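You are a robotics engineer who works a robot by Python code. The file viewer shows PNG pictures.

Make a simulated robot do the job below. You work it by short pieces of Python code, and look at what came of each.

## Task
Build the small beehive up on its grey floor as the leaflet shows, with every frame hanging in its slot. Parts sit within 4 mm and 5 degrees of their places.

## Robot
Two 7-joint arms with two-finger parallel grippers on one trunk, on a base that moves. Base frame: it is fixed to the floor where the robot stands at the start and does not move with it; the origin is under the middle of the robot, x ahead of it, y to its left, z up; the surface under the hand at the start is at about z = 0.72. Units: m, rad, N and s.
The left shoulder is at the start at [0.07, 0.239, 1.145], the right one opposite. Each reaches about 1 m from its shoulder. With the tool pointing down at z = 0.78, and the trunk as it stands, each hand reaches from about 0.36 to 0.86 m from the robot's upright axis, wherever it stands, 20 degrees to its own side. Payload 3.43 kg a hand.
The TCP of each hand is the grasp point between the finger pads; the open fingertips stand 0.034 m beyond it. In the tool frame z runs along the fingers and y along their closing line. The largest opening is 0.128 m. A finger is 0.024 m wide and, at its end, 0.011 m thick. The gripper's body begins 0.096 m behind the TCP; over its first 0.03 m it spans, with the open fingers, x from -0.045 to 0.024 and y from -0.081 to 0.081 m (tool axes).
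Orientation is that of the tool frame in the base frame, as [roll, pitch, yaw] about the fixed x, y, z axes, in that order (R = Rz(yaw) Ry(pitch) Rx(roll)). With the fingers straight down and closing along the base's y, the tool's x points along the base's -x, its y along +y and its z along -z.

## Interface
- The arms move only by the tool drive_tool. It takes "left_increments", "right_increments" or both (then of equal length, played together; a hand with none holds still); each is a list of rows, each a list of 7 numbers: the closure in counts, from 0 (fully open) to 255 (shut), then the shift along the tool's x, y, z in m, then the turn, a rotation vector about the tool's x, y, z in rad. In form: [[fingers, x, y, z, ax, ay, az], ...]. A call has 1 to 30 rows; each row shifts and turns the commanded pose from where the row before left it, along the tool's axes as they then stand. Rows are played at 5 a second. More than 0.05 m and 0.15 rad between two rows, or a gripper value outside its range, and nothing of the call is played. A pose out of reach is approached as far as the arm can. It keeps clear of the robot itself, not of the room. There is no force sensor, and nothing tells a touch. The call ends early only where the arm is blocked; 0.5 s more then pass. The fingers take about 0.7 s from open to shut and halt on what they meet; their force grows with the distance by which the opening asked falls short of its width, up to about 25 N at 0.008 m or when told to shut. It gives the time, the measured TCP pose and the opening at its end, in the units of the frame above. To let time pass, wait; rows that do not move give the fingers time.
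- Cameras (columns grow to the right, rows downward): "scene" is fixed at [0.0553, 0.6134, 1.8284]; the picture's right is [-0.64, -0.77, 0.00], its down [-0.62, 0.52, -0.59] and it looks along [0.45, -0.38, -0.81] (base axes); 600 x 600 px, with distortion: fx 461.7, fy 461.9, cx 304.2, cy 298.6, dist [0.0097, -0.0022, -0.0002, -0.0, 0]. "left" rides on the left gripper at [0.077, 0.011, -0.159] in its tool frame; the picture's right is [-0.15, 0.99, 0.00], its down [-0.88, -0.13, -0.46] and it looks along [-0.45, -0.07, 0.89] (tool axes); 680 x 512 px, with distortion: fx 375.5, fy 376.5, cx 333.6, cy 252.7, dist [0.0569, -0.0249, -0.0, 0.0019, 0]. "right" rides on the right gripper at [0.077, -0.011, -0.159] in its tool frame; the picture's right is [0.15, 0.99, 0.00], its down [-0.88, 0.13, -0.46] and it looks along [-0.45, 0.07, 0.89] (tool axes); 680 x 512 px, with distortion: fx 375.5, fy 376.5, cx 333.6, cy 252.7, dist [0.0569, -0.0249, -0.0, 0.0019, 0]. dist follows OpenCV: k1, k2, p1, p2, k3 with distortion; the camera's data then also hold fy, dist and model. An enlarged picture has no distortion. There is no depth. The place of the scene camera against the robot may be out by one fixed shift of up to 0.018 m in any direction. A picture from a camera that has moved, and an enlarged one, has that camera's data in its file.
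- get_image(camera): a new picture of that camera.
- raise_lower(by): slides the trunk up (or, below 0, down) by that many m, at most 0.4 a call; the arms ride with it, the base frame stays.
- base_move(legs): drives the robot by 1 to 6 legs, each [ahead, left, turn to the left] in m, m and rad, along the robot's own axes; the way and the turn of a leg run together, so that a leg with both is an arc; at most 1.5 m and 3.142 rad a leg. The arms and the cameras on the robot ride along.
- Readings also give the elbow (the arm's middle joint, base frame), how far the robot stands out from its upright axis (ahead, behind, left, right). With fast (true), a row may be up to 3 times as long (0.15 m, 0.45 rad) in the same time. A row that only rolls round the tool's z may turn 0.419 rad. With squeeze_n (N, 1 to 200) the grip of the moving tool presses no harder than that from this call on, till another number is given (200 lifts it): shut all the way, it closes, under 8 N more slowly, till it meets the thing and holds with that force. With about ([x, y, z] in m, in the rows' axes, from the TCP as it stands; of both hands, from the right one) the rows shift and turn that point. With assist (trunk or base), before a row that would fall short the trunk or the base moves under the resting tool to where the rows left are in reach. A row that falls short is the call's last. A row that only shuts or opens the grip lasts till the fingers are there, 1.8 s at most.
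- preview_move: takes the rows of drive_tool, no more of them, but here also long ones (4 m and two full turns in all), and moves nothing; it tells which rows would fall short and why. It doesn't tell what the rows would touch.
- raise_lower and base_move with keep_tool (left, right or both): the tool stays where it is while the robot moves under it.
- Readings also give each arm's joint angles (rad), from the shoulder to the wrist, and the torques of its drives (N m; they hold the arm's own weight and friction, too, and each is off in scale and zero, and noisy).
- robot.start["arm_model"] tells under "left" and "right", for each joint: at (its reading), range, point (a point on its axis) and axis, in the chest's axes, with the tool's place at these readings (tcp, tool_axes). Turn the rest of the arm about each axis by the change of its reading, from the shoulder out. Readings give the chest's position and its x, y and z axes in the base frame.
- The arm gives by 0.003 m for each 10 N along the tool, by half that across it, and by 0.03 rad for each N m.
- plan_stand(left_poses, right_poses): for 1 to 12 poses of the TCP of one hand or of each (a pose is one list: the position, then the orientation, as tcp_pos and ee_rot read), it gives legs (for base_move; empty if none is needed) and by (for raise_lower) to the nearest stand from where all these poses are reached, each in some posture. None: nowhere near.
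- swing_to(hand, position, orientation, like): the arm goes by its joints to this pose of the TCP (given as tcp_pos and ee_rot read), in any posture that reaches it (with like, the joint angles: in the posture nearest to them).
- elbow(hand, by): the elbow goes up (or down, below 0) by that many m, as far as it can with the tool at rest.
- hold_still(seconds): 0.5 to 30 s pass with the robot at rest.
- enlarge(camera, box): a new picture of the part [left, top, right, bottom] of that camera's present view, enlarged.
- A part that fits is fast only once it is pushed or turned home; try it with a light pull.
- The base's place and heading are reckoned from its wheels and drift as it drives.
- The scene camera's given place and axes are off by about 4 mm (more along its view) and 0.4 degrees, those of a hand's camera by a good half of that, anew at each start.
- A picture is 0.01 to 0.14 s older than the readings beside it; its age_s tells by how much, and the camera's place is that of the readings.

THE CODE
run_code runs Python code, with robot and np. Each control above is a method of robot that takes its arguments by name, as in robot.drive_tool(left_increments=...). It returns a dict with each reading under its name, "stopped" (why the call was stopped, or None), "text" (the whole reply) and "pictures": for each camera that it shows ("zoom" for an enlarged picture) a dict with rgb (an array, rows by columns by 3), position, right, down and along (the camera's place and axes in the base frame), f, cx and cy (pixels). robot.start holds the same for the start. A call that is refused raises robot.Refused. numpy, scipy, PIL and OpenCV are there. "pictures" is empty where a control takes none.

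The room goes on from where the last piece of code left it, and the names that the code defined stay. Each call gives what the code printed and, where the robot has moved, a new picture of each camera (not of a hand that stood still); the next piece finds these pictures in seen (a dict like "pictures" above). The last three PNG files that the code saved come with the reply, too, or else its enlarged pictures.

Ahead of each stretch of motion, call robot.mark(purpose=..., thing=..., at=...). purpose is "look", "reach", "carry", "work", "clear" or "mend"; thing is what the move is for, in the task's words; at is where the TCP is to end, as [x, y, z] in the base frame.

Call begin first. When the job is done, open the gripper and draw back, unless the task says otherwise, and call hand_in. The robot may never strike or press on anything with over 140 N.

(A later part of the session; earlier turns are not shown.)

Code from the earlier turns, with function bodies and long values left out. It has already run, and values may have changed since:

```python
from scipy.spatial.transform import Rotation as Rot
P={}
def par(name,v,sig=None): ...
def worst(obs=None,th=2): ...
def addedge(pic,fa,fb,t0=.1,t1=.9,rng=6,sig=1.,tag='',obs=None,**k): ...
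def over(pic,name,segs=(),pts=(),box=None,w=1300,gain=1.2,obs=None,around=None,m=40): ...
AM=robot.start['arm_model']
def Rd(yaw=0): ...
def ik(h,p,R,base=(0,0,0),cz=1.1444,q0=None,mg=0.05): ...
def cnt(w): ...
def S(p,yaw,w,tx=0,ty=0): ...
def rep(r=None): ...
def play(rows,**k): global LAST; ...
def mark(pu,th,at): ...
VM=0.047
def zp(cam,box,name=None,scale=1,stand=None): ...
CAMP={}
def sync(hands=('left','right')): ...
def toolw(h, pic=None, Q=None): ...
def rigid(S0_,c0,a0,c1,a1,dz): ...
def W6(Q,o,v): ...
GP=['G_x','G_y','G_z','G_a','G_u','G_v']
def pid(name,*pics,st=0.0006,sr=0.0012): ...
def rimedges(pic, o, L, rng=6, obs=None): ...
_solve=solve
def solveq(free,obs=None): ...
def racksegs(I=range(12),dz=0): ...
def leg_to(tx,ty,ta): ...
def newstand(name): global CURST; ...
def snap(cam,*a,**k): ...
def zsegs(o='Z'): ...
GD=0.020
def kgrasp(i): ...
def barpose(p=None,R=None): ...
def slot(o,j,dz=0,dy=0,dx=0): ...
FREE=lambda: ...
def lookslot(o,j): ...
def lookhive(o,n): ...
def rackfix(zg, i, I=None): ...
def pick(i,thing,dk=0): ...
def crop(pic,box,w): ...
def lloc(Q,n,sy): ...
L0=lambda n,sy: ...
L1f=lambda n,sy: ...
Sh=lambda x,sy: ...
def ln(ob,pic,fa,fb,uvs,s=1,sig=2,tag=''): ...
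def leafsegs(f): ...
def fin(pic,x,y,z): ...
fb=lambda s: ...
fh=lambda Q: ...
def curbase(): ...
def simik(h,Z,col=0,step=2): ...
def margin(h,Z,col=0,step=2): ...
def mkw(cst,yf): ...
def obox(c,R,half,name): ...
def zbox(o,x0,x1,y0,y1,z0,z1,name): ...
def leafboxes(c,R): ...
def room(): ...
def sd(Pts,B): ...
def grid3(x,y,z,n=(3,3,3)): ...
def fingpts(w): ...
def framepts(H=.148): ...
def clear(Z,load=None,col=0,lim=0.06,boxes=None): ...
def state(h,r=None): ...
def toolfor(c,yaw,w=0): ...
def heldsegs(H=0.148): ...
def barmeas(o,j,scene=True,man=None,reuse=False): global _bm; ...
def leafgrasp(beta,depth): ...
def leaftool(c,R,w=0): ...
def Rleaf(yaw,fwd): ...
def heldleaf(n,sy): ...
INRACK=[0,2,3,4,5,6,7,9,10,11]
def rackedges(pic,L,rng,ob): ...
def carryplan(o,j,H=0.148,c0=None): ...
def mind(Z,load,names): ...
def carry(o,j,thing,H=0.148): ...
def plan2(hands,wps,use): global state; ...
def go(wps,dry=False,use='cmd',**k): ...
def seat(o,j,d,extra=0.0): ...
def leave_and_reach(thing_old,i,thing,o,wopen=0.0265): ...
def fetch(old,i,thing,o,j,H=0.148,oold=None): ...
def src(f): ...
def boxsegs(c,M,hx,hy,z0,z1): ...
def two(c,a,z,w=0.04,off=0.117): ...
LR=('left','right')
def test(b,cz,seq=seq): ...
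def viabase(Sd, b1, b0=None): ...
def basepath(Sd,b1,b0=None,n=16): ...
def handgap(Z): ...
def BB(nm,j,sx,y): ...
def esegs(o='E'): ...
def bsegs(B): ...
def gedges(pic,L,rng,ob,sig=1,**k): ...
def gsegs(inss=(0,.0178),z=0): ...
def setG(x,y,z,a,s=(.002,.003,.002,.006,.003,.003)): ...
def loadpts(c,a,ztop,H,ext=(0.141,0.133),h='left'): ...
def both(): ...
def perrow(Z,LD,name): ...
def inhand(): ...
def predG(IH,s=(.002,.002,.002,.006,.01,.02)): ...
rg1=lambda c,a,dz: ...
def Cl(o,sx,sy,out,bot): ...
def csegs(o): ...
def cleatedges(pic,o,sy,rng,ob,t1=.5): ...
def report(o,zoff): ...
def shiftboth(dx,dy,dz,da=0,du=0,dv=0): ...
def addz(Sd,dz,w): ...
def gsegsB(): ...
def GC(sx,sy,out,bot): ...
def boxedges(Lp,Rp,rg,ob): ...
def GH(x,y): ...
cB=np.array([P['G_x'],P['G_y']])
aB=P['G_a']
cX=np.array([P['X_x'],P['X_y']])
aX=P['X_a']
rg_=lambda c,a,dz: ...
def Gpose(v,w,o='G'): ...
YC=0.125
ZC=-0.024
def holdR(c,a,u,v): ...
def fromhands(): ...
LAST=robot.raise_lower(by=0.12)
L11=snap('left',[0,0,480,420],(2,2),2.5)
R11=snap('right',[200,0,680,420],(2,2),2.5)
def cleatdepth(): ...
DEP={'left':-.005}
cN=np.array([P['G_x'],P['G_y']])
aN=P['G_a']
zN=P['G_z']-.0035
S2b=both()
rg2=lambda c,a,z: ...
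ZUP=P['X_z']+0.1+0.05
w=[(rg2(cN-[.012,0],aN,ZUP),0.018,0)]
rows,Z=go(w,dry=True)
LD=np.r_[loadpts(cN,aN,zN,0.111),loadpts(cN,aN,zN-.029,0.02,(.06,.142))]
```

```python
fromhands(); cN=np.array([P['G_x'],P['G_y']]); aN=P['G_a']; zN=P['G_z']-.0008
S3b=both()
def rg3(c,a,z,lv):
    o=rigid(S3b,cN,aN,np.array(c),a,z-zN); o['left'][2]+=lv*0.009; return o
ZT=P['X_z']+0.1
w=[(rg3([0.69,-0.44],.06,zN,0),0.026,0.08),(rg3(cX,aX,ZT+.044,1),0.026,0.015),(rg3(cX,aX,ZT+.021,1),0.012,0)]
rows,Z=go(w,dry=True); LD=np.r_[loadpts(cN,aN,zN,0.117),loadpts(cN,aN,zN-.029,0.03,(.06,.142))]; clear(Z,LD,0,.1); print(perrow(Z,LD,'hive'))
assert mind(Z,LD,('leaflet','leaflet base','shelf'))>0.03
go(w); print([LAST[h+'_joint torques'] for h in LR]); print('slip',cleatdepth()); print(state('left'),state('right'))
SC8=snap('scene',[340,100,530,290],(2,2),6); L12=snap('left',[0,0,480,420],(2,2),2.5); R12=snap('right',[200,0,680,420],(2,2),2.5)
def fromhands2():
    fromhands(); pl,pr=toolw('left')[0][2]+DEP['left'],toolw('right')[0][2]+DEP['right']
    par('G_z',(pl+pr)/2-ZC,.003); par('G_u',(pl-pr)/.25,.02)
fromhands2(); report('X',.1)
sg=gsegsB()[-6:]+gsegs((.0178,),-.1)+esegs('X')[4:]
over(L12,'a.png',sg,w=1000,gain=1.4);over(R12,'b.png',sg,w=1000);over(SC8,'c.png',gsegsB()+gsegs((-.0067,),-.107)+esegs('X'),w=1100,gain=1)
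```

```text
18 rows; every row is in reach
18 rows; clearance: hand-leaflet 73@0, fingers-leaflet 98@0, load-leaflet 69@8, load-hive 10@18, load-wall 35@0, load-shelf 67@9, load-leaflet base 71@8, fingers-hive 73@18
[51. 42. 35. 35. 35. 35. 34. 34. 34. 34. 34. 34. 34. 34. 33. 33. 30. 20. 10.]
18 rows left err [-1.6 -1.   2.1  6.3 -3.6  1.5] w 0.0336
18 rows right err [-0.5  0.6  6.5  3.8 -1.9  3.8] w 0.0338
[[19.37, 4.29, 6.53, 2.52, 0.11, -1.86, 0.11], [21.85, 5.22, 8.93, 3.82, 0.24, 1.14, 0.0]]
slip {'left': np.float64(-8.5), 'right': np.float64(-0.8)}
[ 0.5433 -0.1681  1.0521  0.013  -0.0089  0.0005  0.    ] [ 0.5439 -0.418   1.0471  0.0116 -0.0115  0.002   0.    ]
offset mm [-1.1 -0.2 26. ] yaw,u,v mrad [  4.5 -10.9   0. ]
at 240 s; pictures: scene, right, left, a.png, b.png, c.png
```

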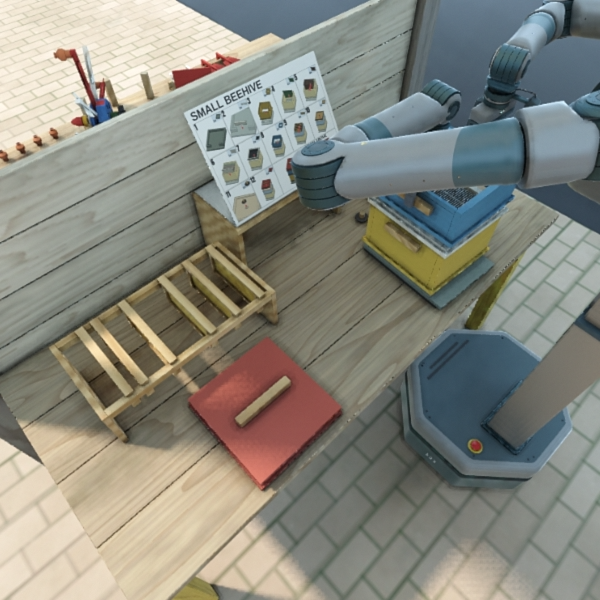

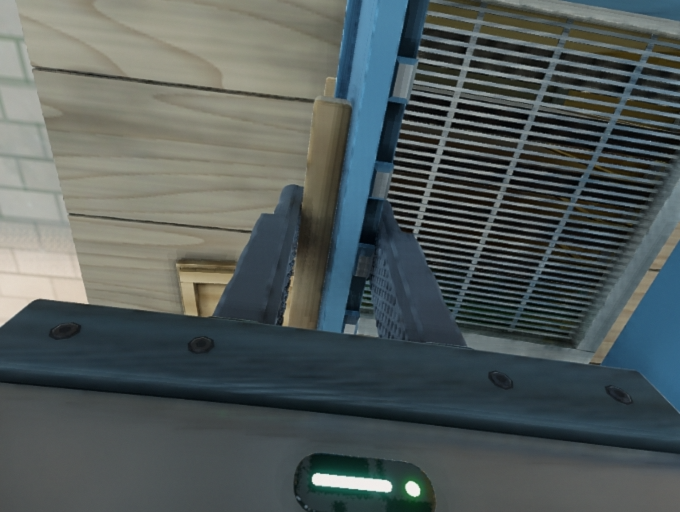

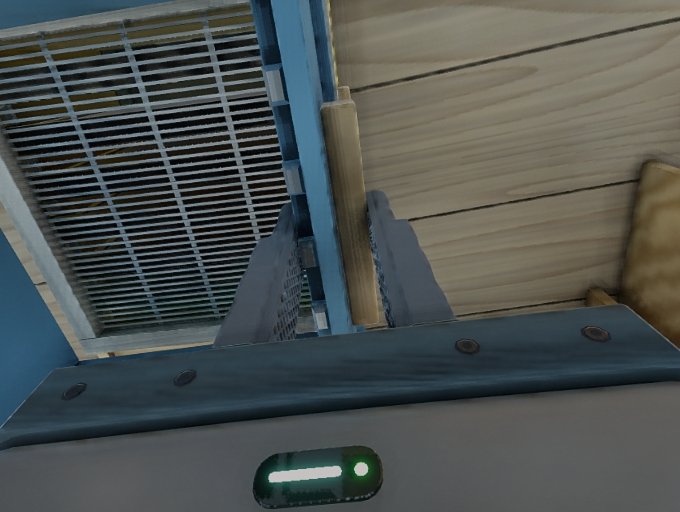

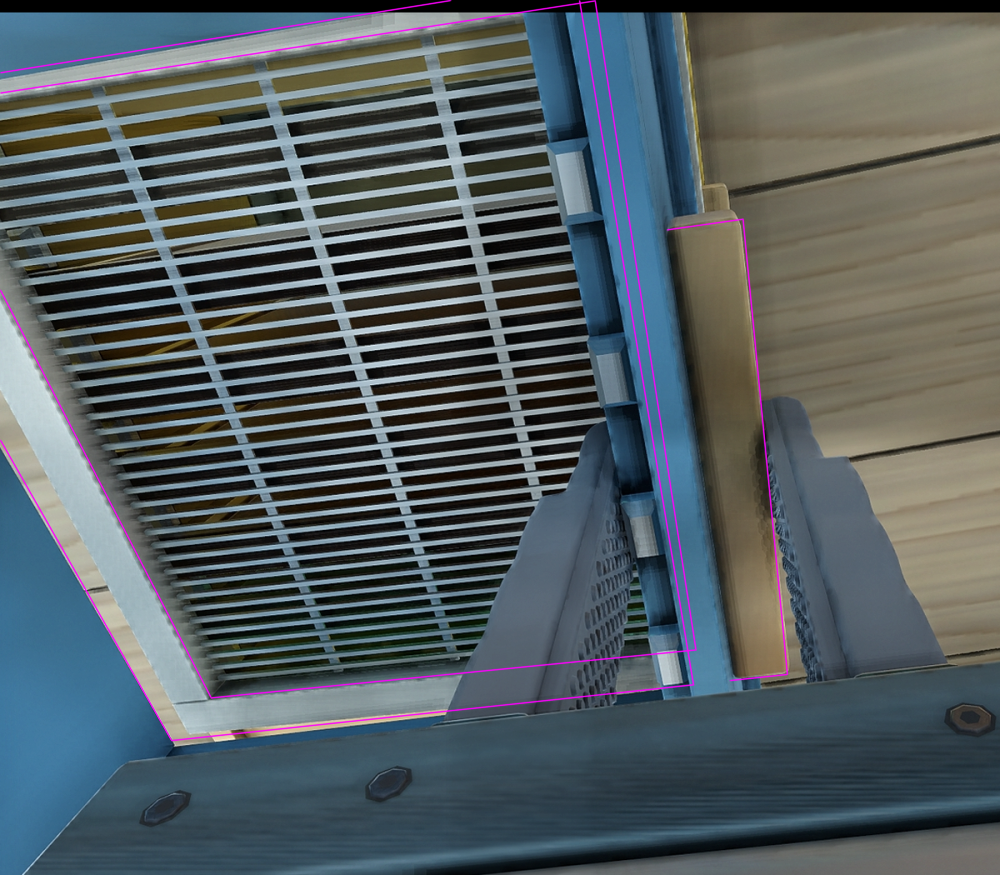

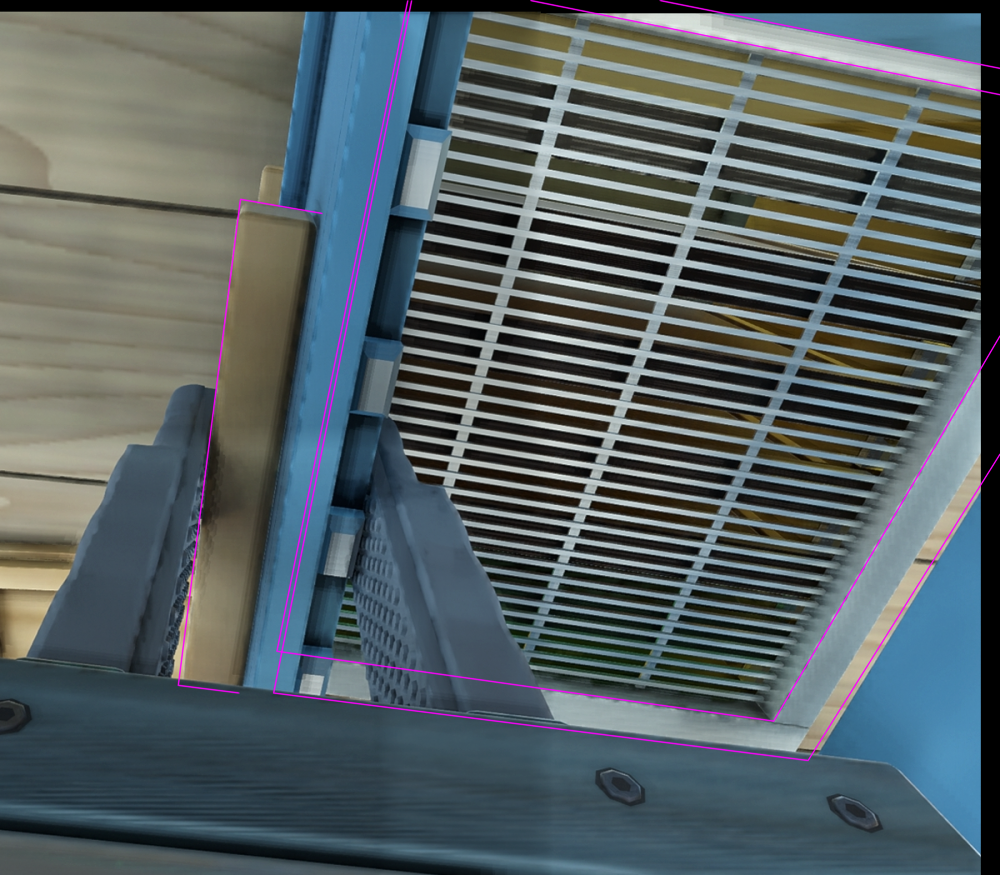

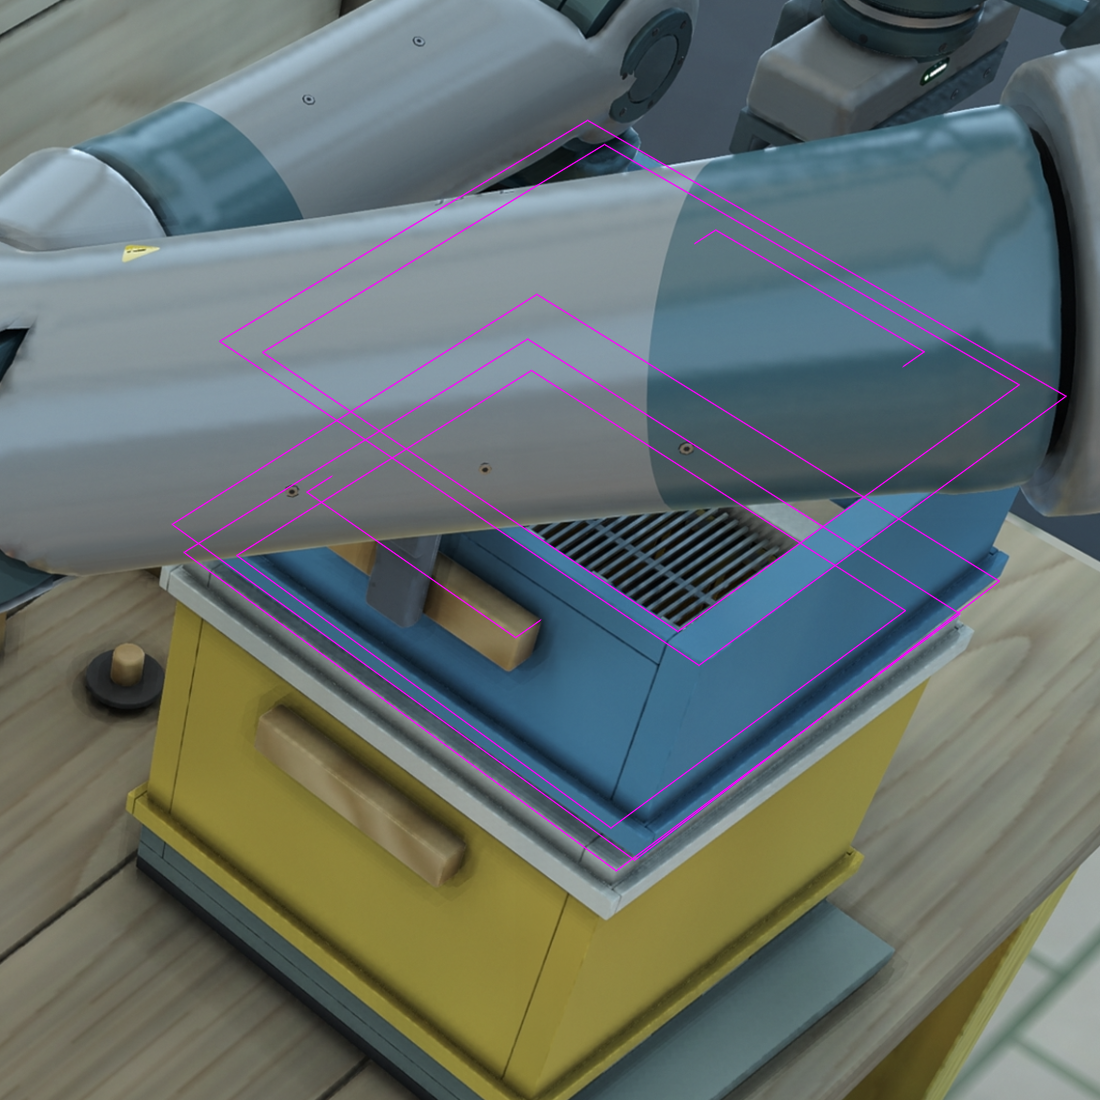

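```python
def fitblue(Lp,Rp,Sp,tag,skirt=True):
    kL=pid('L'+tag,Lp,st=.0015,sr=.002); kR=pid('R'+tag,Rp,st=.0015,sr=.002); kS=pid('S'+tag,Sp,st=.0003,sr=.0001)
    for rg in(7,4):
        ob=[]
        gedges(Lp,[('L',.0089,0,.25,.7),('R',.0178,-.1,.55,.93),('B',.0178,-.1,.03,.35),('F',.0178,-.1,.2,.6)],rg,ob); gedges(Rp,[('R',.0089,0,.25,.68),('L',.0178,-.1,.58,.93),('F',.0178,-.1,.6,.8)],rg,ob)
        addedge(Lp,GC(-1,1,1,0),GC(1,1,1,0),.04,.3,rg,1,'cleat out',ob); addedge(Rp,GC(-1,-1,1,0),GC(1,-1,1,0),.04,.3,rg,1,'cleat out',ob)
        if skirt:
            rimedges(Lp,'X',[('R','o',.5,.9),('B','o',.05,.4),('F','j',.25,.7)],rg,ob); rimedges(Rp,'X',[('L','o',.5,.9),('F','j',.45,.72)],rg,ob)
        gedges(Sp,[('F',.0178,0,.55,.9),('L',.0089,0,.1,.35),('L',-.0067,-.107,.05,.85),('F',-.0067,-.107,.05,.95),('F',0,0,.45,.95)],min(rg,5),ob)
        solveq(GP+kL+kR+kS,ob)
    worst(ob); print([round(P[k]*1000,1) for k in kL+kR]); report('X',.1)
    cb=W6(P,'G',[0,0,-.1]); print('bottom centre offset',((cb-[P['X_x'],P['X_y'],P['X_z']])*1000).round(1))
    sg=gsegsB()[-6:]+gsegs((.0178,),-.1)+esegs('X')
    over(Lp,'a.png',sg,w=900,gain=1.4,obs=ob);over(Rp,'b.png',sg,w=900,obs=ob);over(Sp,'c.png',gsegsB()+gsegs((-.0067,),-.107),w=1100,gain=1,obs=ob,box=[130,480,1100,1000])
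fromhands2(); fitblue(L12,R12,SC8,'12')
```

```text
rms 0.62 G_x=0.5438; G_y=-0.2920; G_z=1.0702; G_a=0.0132; G_u=-0.0120; G_v=0.0004
rms 0.55 G_x=0.5438; G_y=-0.2920; G_z=1.0702; G_a=0.0131; G_u=-0.0122; G_v=0.0004
scene GF0.0178 [-1.2  2.6]
[np.float64(-0.8), np.float64(0.9), np.float64(0.8), np.float64(0.2), np.float64(0.4), np.float64(-0.5), np.float64(-0.3), np.float64(-0.1), np.float64(0.7), np.float64(-0.5), np.float64(0.0), np.float64(1.3)]
offset mm [-0.9  0.9 27.3] yaw,u,v mrad [ 15.3 -12.2   0.4]
bottom centre offset [-0.9 -0.3 27.3]
at 240 s; pictures: a.png, b.png, c.png
```

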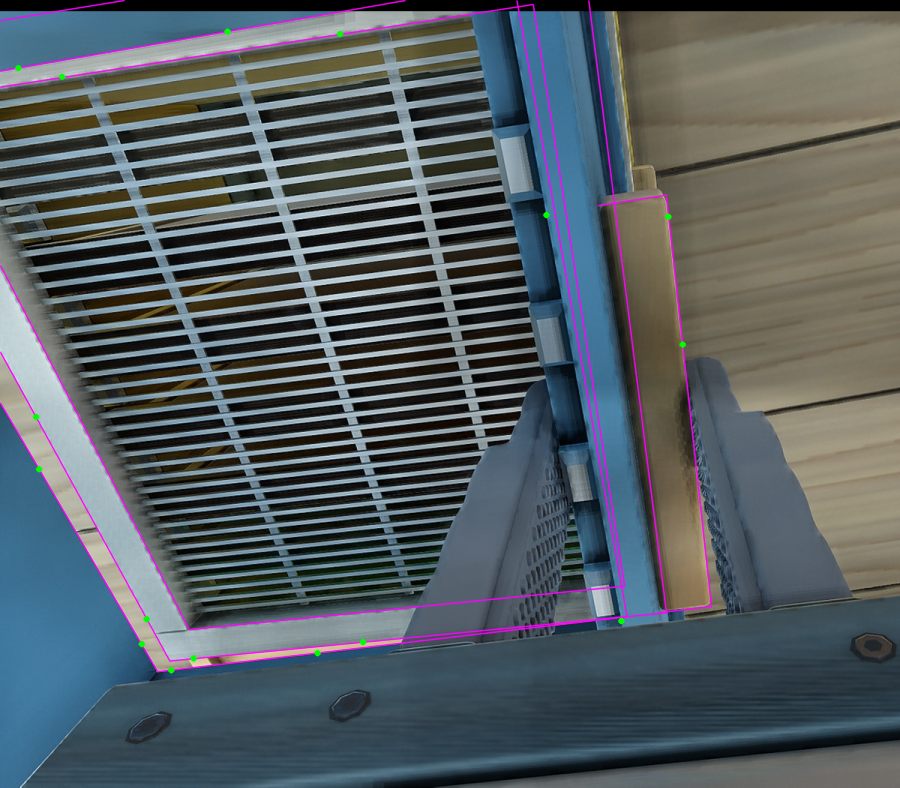

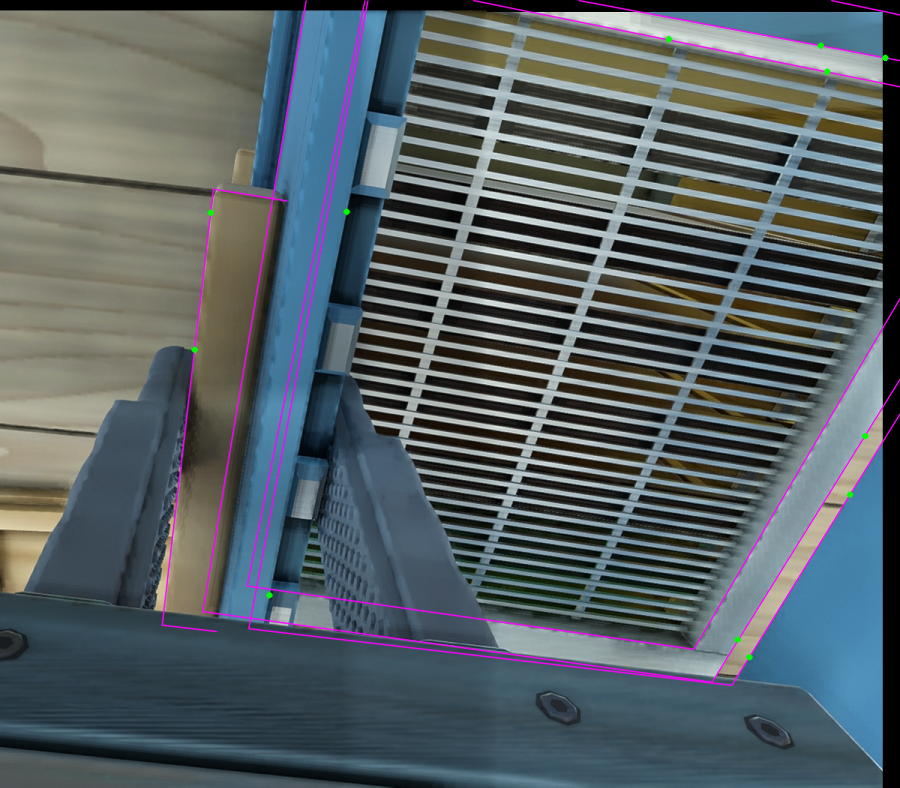

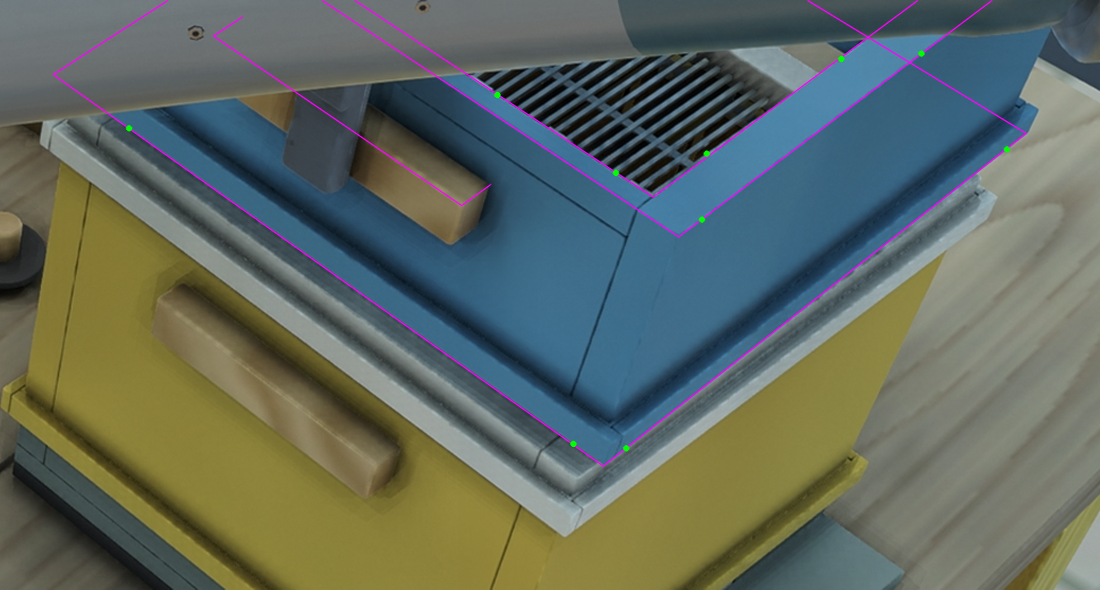

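```python
Gprev={k:P[k] for k in GP}
go([(shiftboth(.0009,-.0009,-.0165,-.0153,.0122,0),0.006,0)])
SC9=snap('scene',[340,100,530,290],(2,2),6); L13=snap('left',[0,0,480,420],(2,2),2.5); R13=snap('right',[200,0,680,420],(2,2),2.5)
fromhands2(); par('G_a',P['G_a']+.011,.01); fitblue(L13,R13,SC9,'13',skirt=False)
```

```text
4 rows left err [-0.3 -0.5 -0.6  3.4 -5.8 -0.9] w 0.0336
4 rows right err [-0.4 -0.2 -0.7  3.5 -4.   1.3] w 0.0338
rms 1.98 G_x=0.5444; G_y=-0.2940; G_z=1.0513; G_a=-0.0048; G_u=-0.0060; G_v=0.0013
rms 0.48 G_x=0.5444; G_y=-0.2937; G_z=1.0516; G_a=-0.0036; G_u=-0.0050; G_v=0.0010
[np.float64(-1.0), np.float64(1.5), np.float64(0.3), np.float64(-0.2), np.float64(-0.4), np.float64(0.4), np.float64(-0.3), np.float64(-1.7), np.float64(0.3), np.float64(0.6), np.float64(-0.9), np.float64(-0.3)]
offset mm [-0.3 -0.9  8.6] yaw,u,v mrad [-1.4 -5.   1. ]
bottom centre offset [-0.4 -1.4  8.6]
at 242 s; pictures: scene, right, left, a.png, b.png, c.png
```

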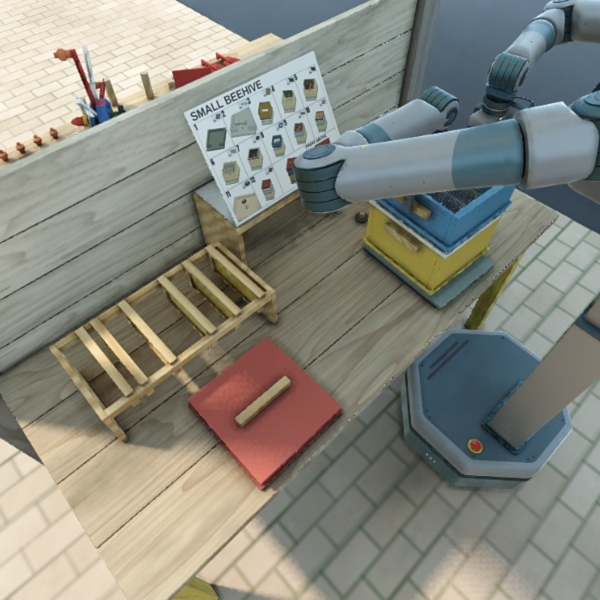

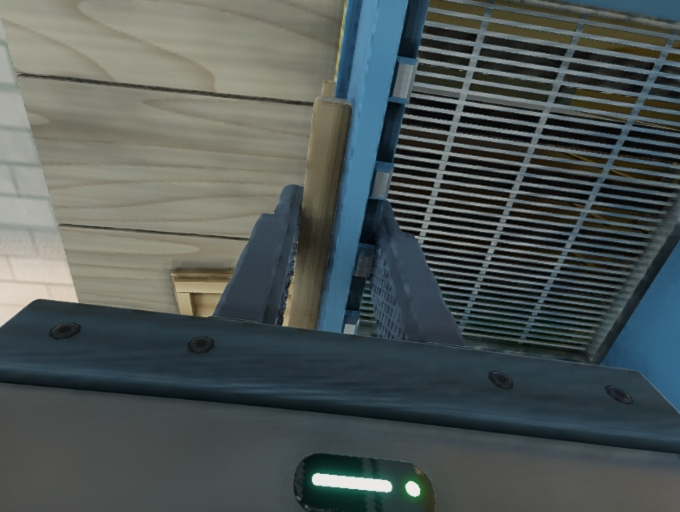

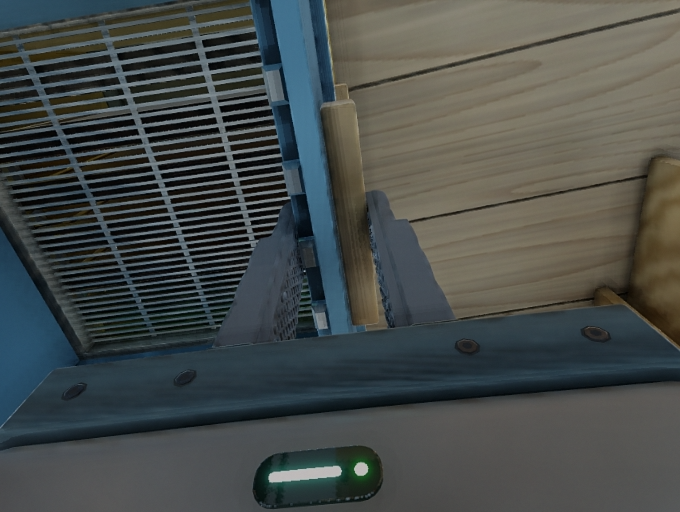

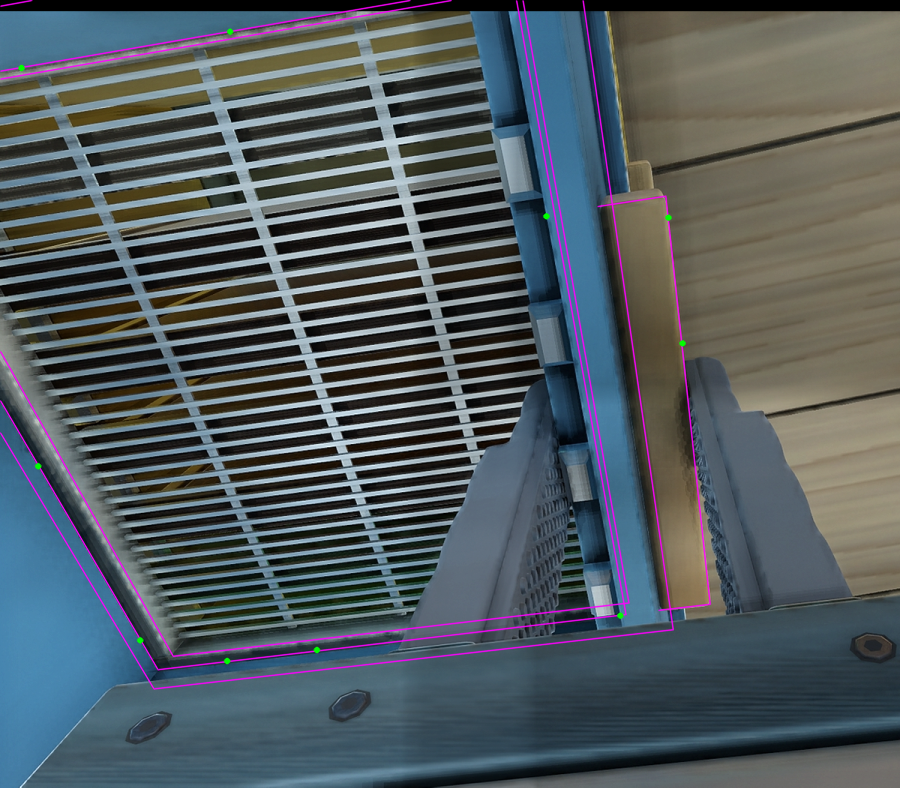

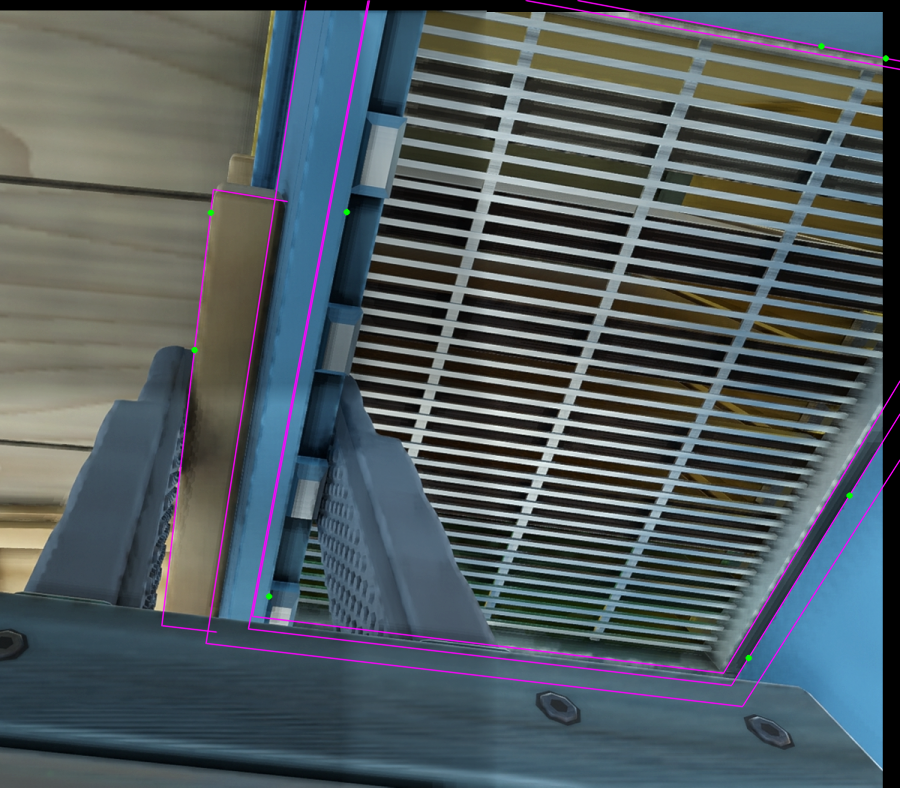

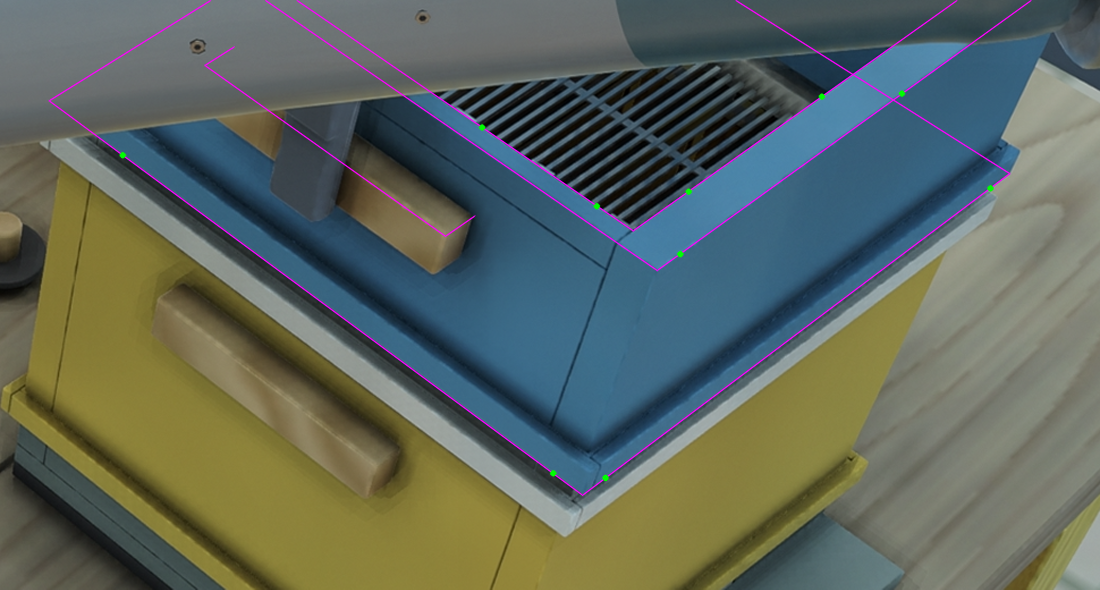

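```python
go([(shiftboth(.0003,.001,-.0004,.001,.003,0),0.001,0.0003),(shiftboth(.0003,.001,-.0112,.001,.003,0),0.004,0)])
print([LAST[h+'_joint torques'] for h in LR])
SC10=snap('scene',[340,100,530,290],(2,2),6); L14=snap('left',[0,0,480,420],(2,2),2.5); R14=snap('right',[200,0,680,420],(2,2),2.5)
fromhands2(); par('G_a',P['X_a'],.01); fitblue(L14,R14,SC10,'14',skirt=False)
```

```text
5 rows left err [ 1.3  1.9  3.4 -1.1 -4.7 -0.6] w 0.0336
5 rows right err [ 0.7 -0.4  3.   0.3 -1.8  2.3] w 0.0338
[[18.51, 2.64, 5.44, 1.48, -0.04, -1.19, 0.16], [18.33, 2.84, 7.43, 3.57, 0.55, 0.43, 0.06]]
no edge right GL0.0178
no edge scene GF-0.0067
rms 0.35 G_x=0.5452; G_y=-0.2918; G_z=1.0437; G_a=-0.0039; G_u=-0.0017; G_v=-0.0027
no edge scene GF-0.0067
rms 0.64 G_x=0.5451; G_y=-0.2909; G_z=1.0435; G_a=-0.0040; G_u=0.0004; G_v=-0.0002
[np.float64(-1.1), np.float64(1.2), np.float64(0.1), np.float64(1.2), np.float64(-1.6), np.float64(-0.1), np.float64(-0.4), np.float64(1.0), np.float64(2.1), np.float64(-0.4), np.float64(-0.2), np.float64(0.8)]
offset mm [0.5 1.9 0.6] yaw,u,v mrad [-1.8  0.4 -0.2]
bottom centre offset [0.5 2.  0.6]
at 243 s; pictures: scene, right, left, a.png, b.png, c.png
```

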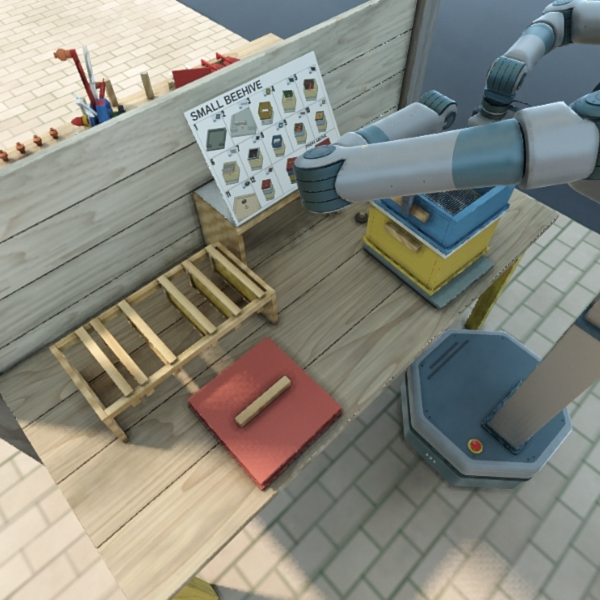

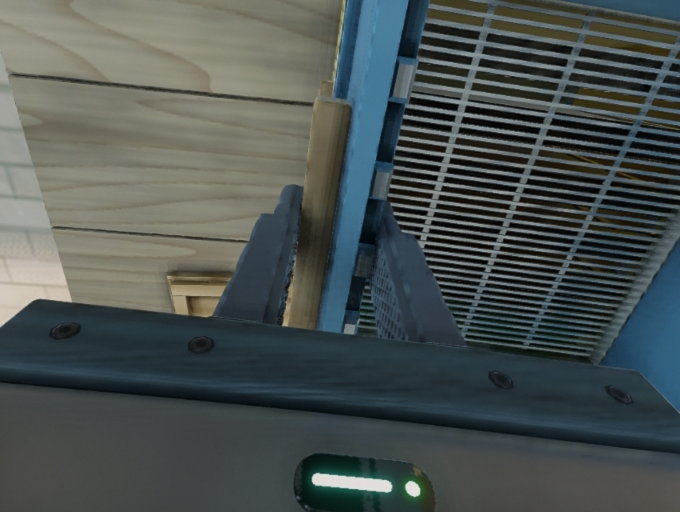

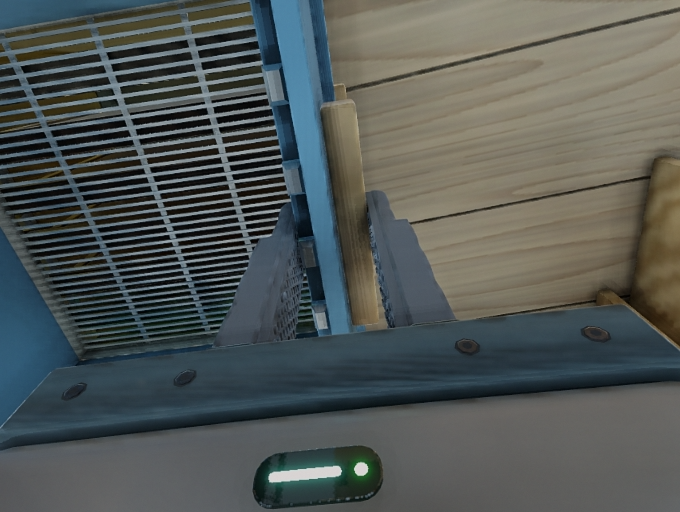

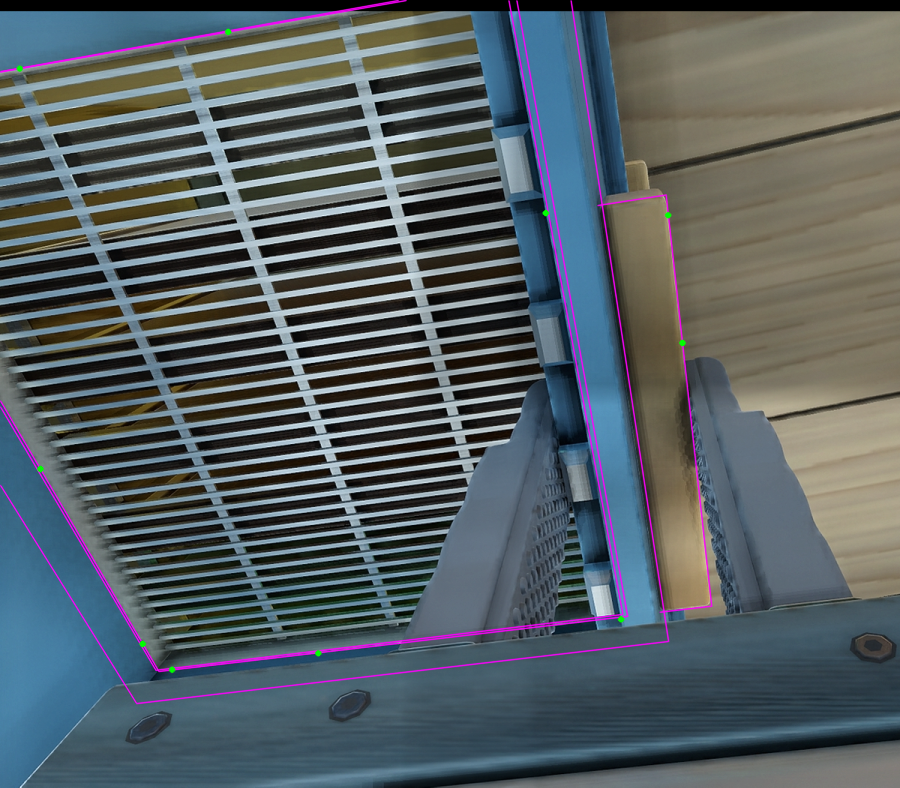

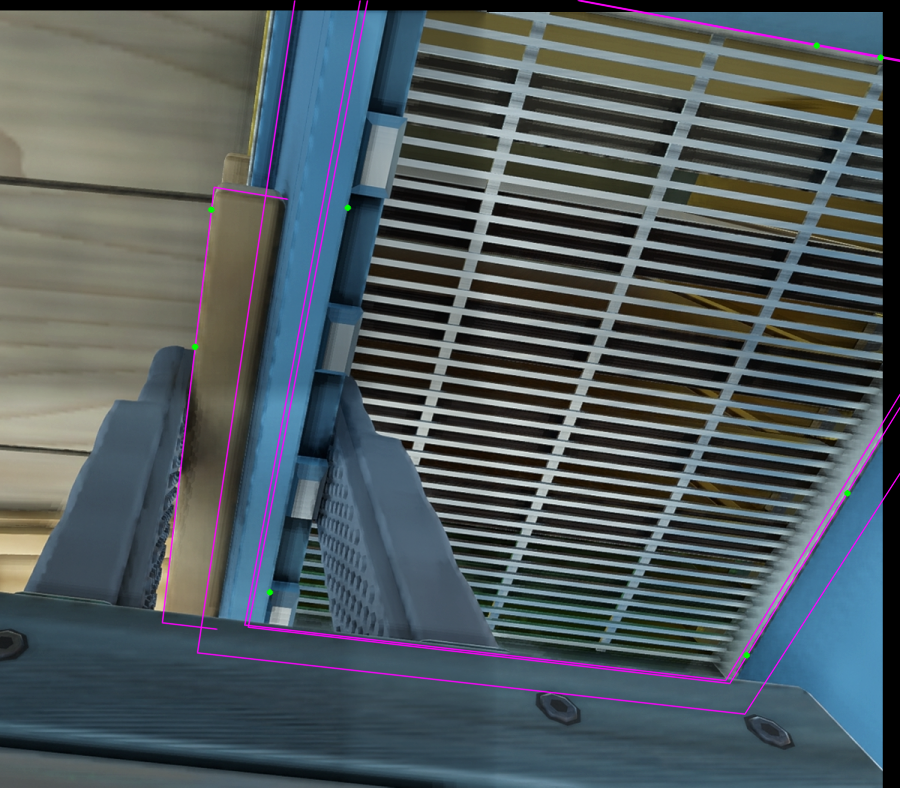

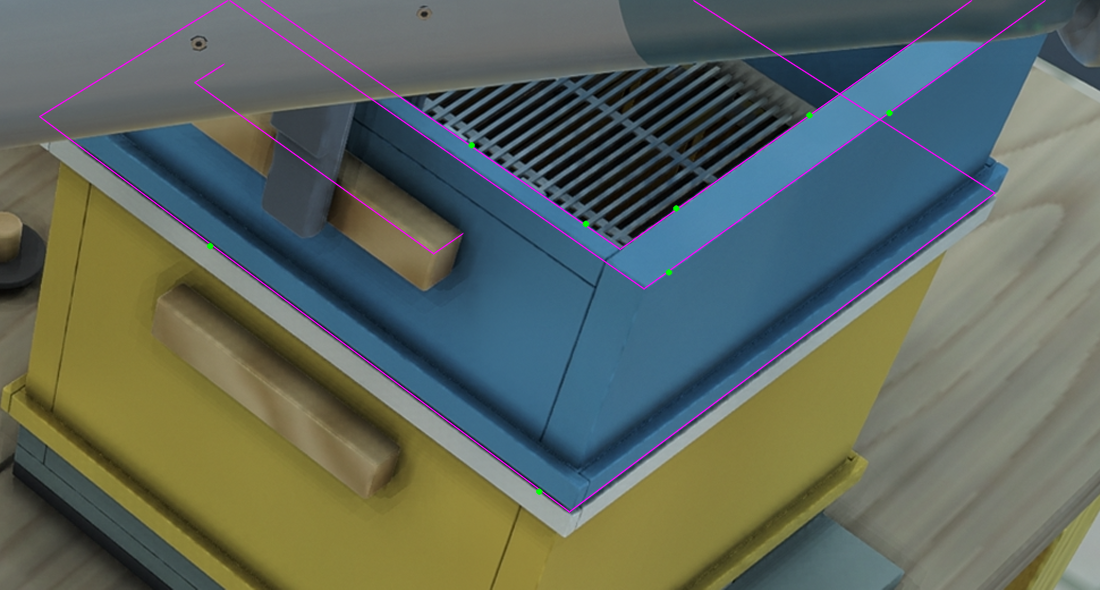

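```python
for k,v in zip('xyza',(0.5451,-0.2915,1.0433,-0.0038)): par('U_'+k,v)
print('floor',P['F_x'],P['F_y'],P['F_a'],'GD',GD,[kgrasp(i).round(3) for i in INRACK])
def test1(h,b,cz,L):
    q=np.array(AM[h]['at']); rg=np.array(AM[h]['range']); out=[]
    for p,y in L:
        q,e,el=ik(h,p,Rd(y),b,cz,q0=q,mg=.03); out.append(f"{min((q-rg[:,0]).min(),(rg[:,1]-q).min()):.2f}/{e*1000:.0f}/{q[3]:.2f}")
    print(b,cz,' '.join(out))
ka=P['K_a']; Lq=[(kgrasp(i),ka) for i in(0,4,7,9,10)]+[([.61,.3,1.17],-.1),(slot('U',0,.15),-np.pi/2),(slot('U',0,.016),-np.pi/2),(slot('U',5,.15),-np.pi/2),(slot('U',5,.016),-np.pi/2)]
for b in((.09,-.02,-.298),(.11,-.0,-.298),(.12,-.02,-.298),(.13,0,-.33)):
    for cz in(1.285,1.34,1.409): test1('left',b,cz,Lq)
```

```text
floor 0.5428685960485351 -0.29136222257566724 -0.002948466443670716 GD 0.02 [array([0.758, 0.258, 0.897]), array([0.753, 0.335, 0.897]), array([0.749, 0.412, 0.897]), array([0.741, 0.528, 0.897]), array([0.737, 0.605, 0.897]), array([0.734, 0.643, 0.897])]
(0.09, -0.02, -0.298) 1.285 0.53/0/1.70 0.67/0/1.58 0.74/0/1.37 0.76/0/1.16 0.75/0/1.03 0.08/0/2.19 0.24/0/1.32 0.40/0/1.39 0.31/0/1.73 0.34/0/1.80
(0.09, -0.02, -0.298) 1.34 0.62/0/1.63 0.77/0/1.51 0.84/0/1.30 0.85/0/1.08 0.83/0/0.94 0.21/0/2.22 0.28/0/1.36 0.43/0/1.39 0.31/0/1.77 0.34/0/1.79
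(0.09, -0.02, -0.298) 1.409 0.68/0/1.51 0.82/0/1.39 0.89/0/1.17 0.89/0/0.92 0.72/0/0.75 0.27/0/2.24 0.30/0/1.39 0.43/0/1.34 0.28/0/1.80 0.34/0/1.75
(0.11, -0.0, -0.298) 1.285 0.52/0/1.78 0.68/0/1.68 0.77/0/1.49 0.81/0/1.31 0.81/0/1.19 0.09/0/2.26 0.28/0/1.30 0.39/0/1.38 0.28/0/1.69 0.27/0/1.76
(0.11, -0.0, -0.298) 1.34 0.61/0/1.71 0.78/0/1.61 0.87/0/1.42 0.90/0/1.23 0.90/0/1.11 0.21/0/2.30 0.31/0/1.35 0.39/0/1.37 0.27/0/1.73 0.27/0/1.75
(0.11, -0.0, -0.298) 1.409 0.70/0/1.60 0.86/0/1.49 0.95/0/1.30 0.97/0/1.09 0.92/0/0.96 0.20/0/2.32 0.33/0/1.38 0.38/0/1.33 0.27/0/1.76 0.28/0/1.72
(0.12, -0.02, -0.298) 1.285 0.55/0/1.81 0.71/0/1.68 0.80/0/1.48 0.83/0/1.28 0.82/0/1.16 0.10/0/2.27 0.24/0/1.40 0.39/0/1.48 0.30/0/1.77 0.30/0/1.84
(0.12, -0.02, -0.298) 1.34 0.64/0/1.74 0.81/0/1.61 0.90/0/1.41 0.92/0/1.21 0.91/0/1.07 0.20/0/2.31 0.27/0/1.45 0.42/0/1.47 0.30/0/1.82 0.30/0/1.84
(0.12, -0.02, -0.298) 1.409 0.75/0/1.62 0.92/0/1.50 1.00/0/1.28 1.01/0/1.06 0.88/0/0.92 0.18/0/2.33 0.27/0/1.48 0.42/0/1.43 0.24/0/1.84 0.31/0/1.80
(0.13, 0, -0.33) 1.285 0.56/0/1.87 0.75/0/1.76 0.86/0/1.57 0.89/0/1.39 0.90/0/1.28 0.12/0/2.33 0.35/0/1.39 0.42/0/1.47 0.29/0/1.74 0.28/0/1.81
(0.13, 0, -0.33) 1.34 0.66/0/1.80 0.82/0/1.69 0.96/0/1.50 1.00/0/1.32 1.00/0/1.20 0.14/0/2.37 0.23/0/1.44 0.38/0/1.46 0.25/0/1.79 0.29/0/1.81
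(0.13, 0, -0.33) 1.409 0.76/0/1.69 0.94/0/1.58 1.06/0/1.38 1.09/0/1.18 1.02/0/1.06 0.12/0/2.39 0.23/0/1.47 0.39/0/1.42 0.19/0/1.81 0.29/0/1.77
at 243 s; pictures: none, as the robot has not moved
```

```python
HIVETOP=P['U_z']; STACKTOP=0.741
CST=np.array([.11,0.0,-.298])
want={'left':S([0.725,0.25,1.0],P['K_a'],0.028),'right':S([0.485,-0.5765,1.181],-0.298,0.04)}
rdy=viabase(want,CST); print(rdy)
s1=both()
up={h:S([*s1[h][:2],1.125],s1[h][3],0.052) for h in LR}
mid={h:up[h]+(rdy[h]-up[h])*[.55,.55,0,.5,0,0,.5] for h in LR}; mid['right'][2]=1.165
w=[(up,0.03,0.02),(mid,VM,0.06),(rdy,VM,0)]
rows,Z=go(w,dry=True)
for c in(0,1): clear(Z,None,c,.1); print(margin(LR[c],Z,c))
print(perrow(Z,fingpts(.05),'hive'))
Zb=basepath(rdy,CST)
for c in(0,1): clear(Zb,None,c,.12)
print(leg_to(*CST))
```

```text
{'left': array([0.65  , 0.0829, 1.    , 0.3909, 0.    , 0.    , 0.028 ]), 'right': array([ 0.6908, -0.7768,  1.181 ,  0.032 ,  0.    ,  0.    ,  0.04  ])}
14 rows; every row is in reach
14 rows; clearance: hand-hive 81@0, fingers-hive -37@1
(np.float64(0.11), np.float64(0.0), np.float64(1.29), array([ 1.19,  1.15, -1.57,  1.87,  1.32, -1.29,  1.11]))
14 rows; clearance: hand-hive 73@0, fingers-hive -39@0
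(np.float64(0.16), np.float64(0.0), np.float64(1.26), array([ 1.44,  1.21, -1.39,  1.91, -1.59,  1.64, -2.45]))
[-48. -35. -10.  16.  42.  48.  48.  55.  73.  92. 114. 142. 170. 188. 195.]
15 rows; clearance: fingers-rack 89@9, fingers-shelf 83@14, fingers-leaflet 86@14, fingers-leaflet base 88@14, hand-leaflet 112@15
15 rows; clearance: 
[-0.08604113498379169, 0.3461536667258619, -0.32999999999999996]
at 243 s; pictures: scene
```

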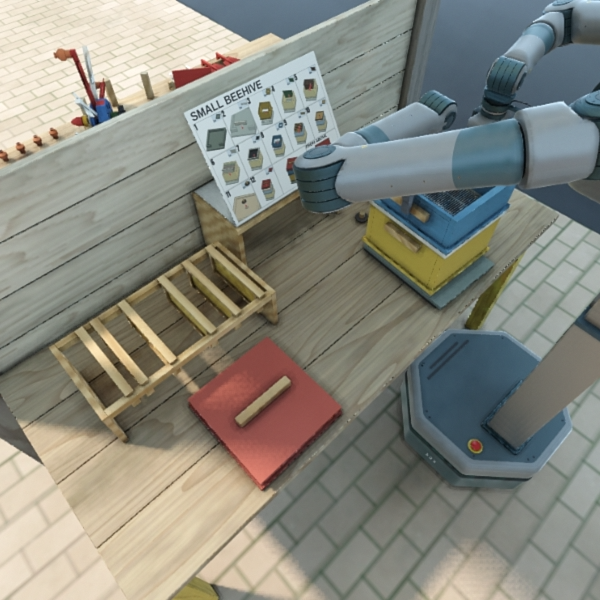

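```python
mark('clear','blue box',up['left'])
play({h:[[cnt(0.052),0,0,-0.002,0,0,0],[cnt(0.052),0,0,0,0,0,0]] for h in LR}); sync(); print([LAST[h+'_grip_width'] for h in LR])
assert min(LAST[h+'_grip_width'] for h in LR)>0.046
CMDR={h:toolw(h)[1] for h in LR}
mark('reach','light frame',kgrasp(0)); go(w)
SC11=snap('scene',[340,100,530,290],(2,2),6)
LAST=robot.base_move(legs=[leg_to(*CST)]); newstand('sE'); sync(); rep()
SC12=snap('scene',[340,100,530,290],(2,2),6)
over(SC11,'a.png',zsegs('U'),w=900,gain=1);over(SC12,'b.png',zsegs('U'),w=900,gain=1); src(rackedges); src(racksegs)
```

```text
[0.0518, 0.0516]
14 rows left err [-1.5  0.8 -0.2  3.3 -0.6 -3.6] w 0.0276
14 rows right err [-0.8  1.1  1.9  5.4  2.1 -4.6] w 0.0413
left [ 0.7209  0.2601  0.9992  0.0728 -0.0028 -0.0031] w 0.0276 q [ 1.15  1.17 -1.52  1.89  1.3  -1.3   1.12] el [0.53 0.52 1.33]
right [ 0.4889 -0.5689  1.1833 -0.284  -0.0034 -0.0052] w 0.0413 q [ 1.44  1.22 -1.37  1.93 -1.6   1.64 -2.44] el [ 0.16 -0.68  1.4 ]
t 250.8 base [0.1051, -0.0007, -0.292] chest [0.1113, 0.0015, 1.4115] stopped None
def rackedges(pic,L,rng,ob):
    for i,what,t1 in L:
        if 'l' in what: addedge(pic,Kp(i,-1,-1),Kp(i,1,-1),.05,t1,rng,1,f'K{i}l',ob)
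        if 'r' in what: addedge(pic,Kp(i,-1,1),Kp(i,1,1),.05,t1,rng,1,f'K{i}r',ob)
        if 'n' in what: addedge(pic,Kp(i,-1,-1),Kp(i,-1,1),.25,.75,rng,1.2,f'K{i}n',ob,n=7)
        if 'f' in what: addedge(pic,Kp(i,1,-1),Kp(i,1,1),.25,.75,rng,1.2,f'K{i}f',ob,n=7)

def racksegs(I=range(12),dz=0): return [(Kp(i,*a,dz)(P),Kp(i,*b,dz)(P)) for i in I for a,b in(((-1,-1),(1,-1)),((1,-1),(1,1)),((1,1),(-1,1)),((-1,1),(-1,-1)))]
at 251 s; pictures: scene, right, left, a.png, b.png
```

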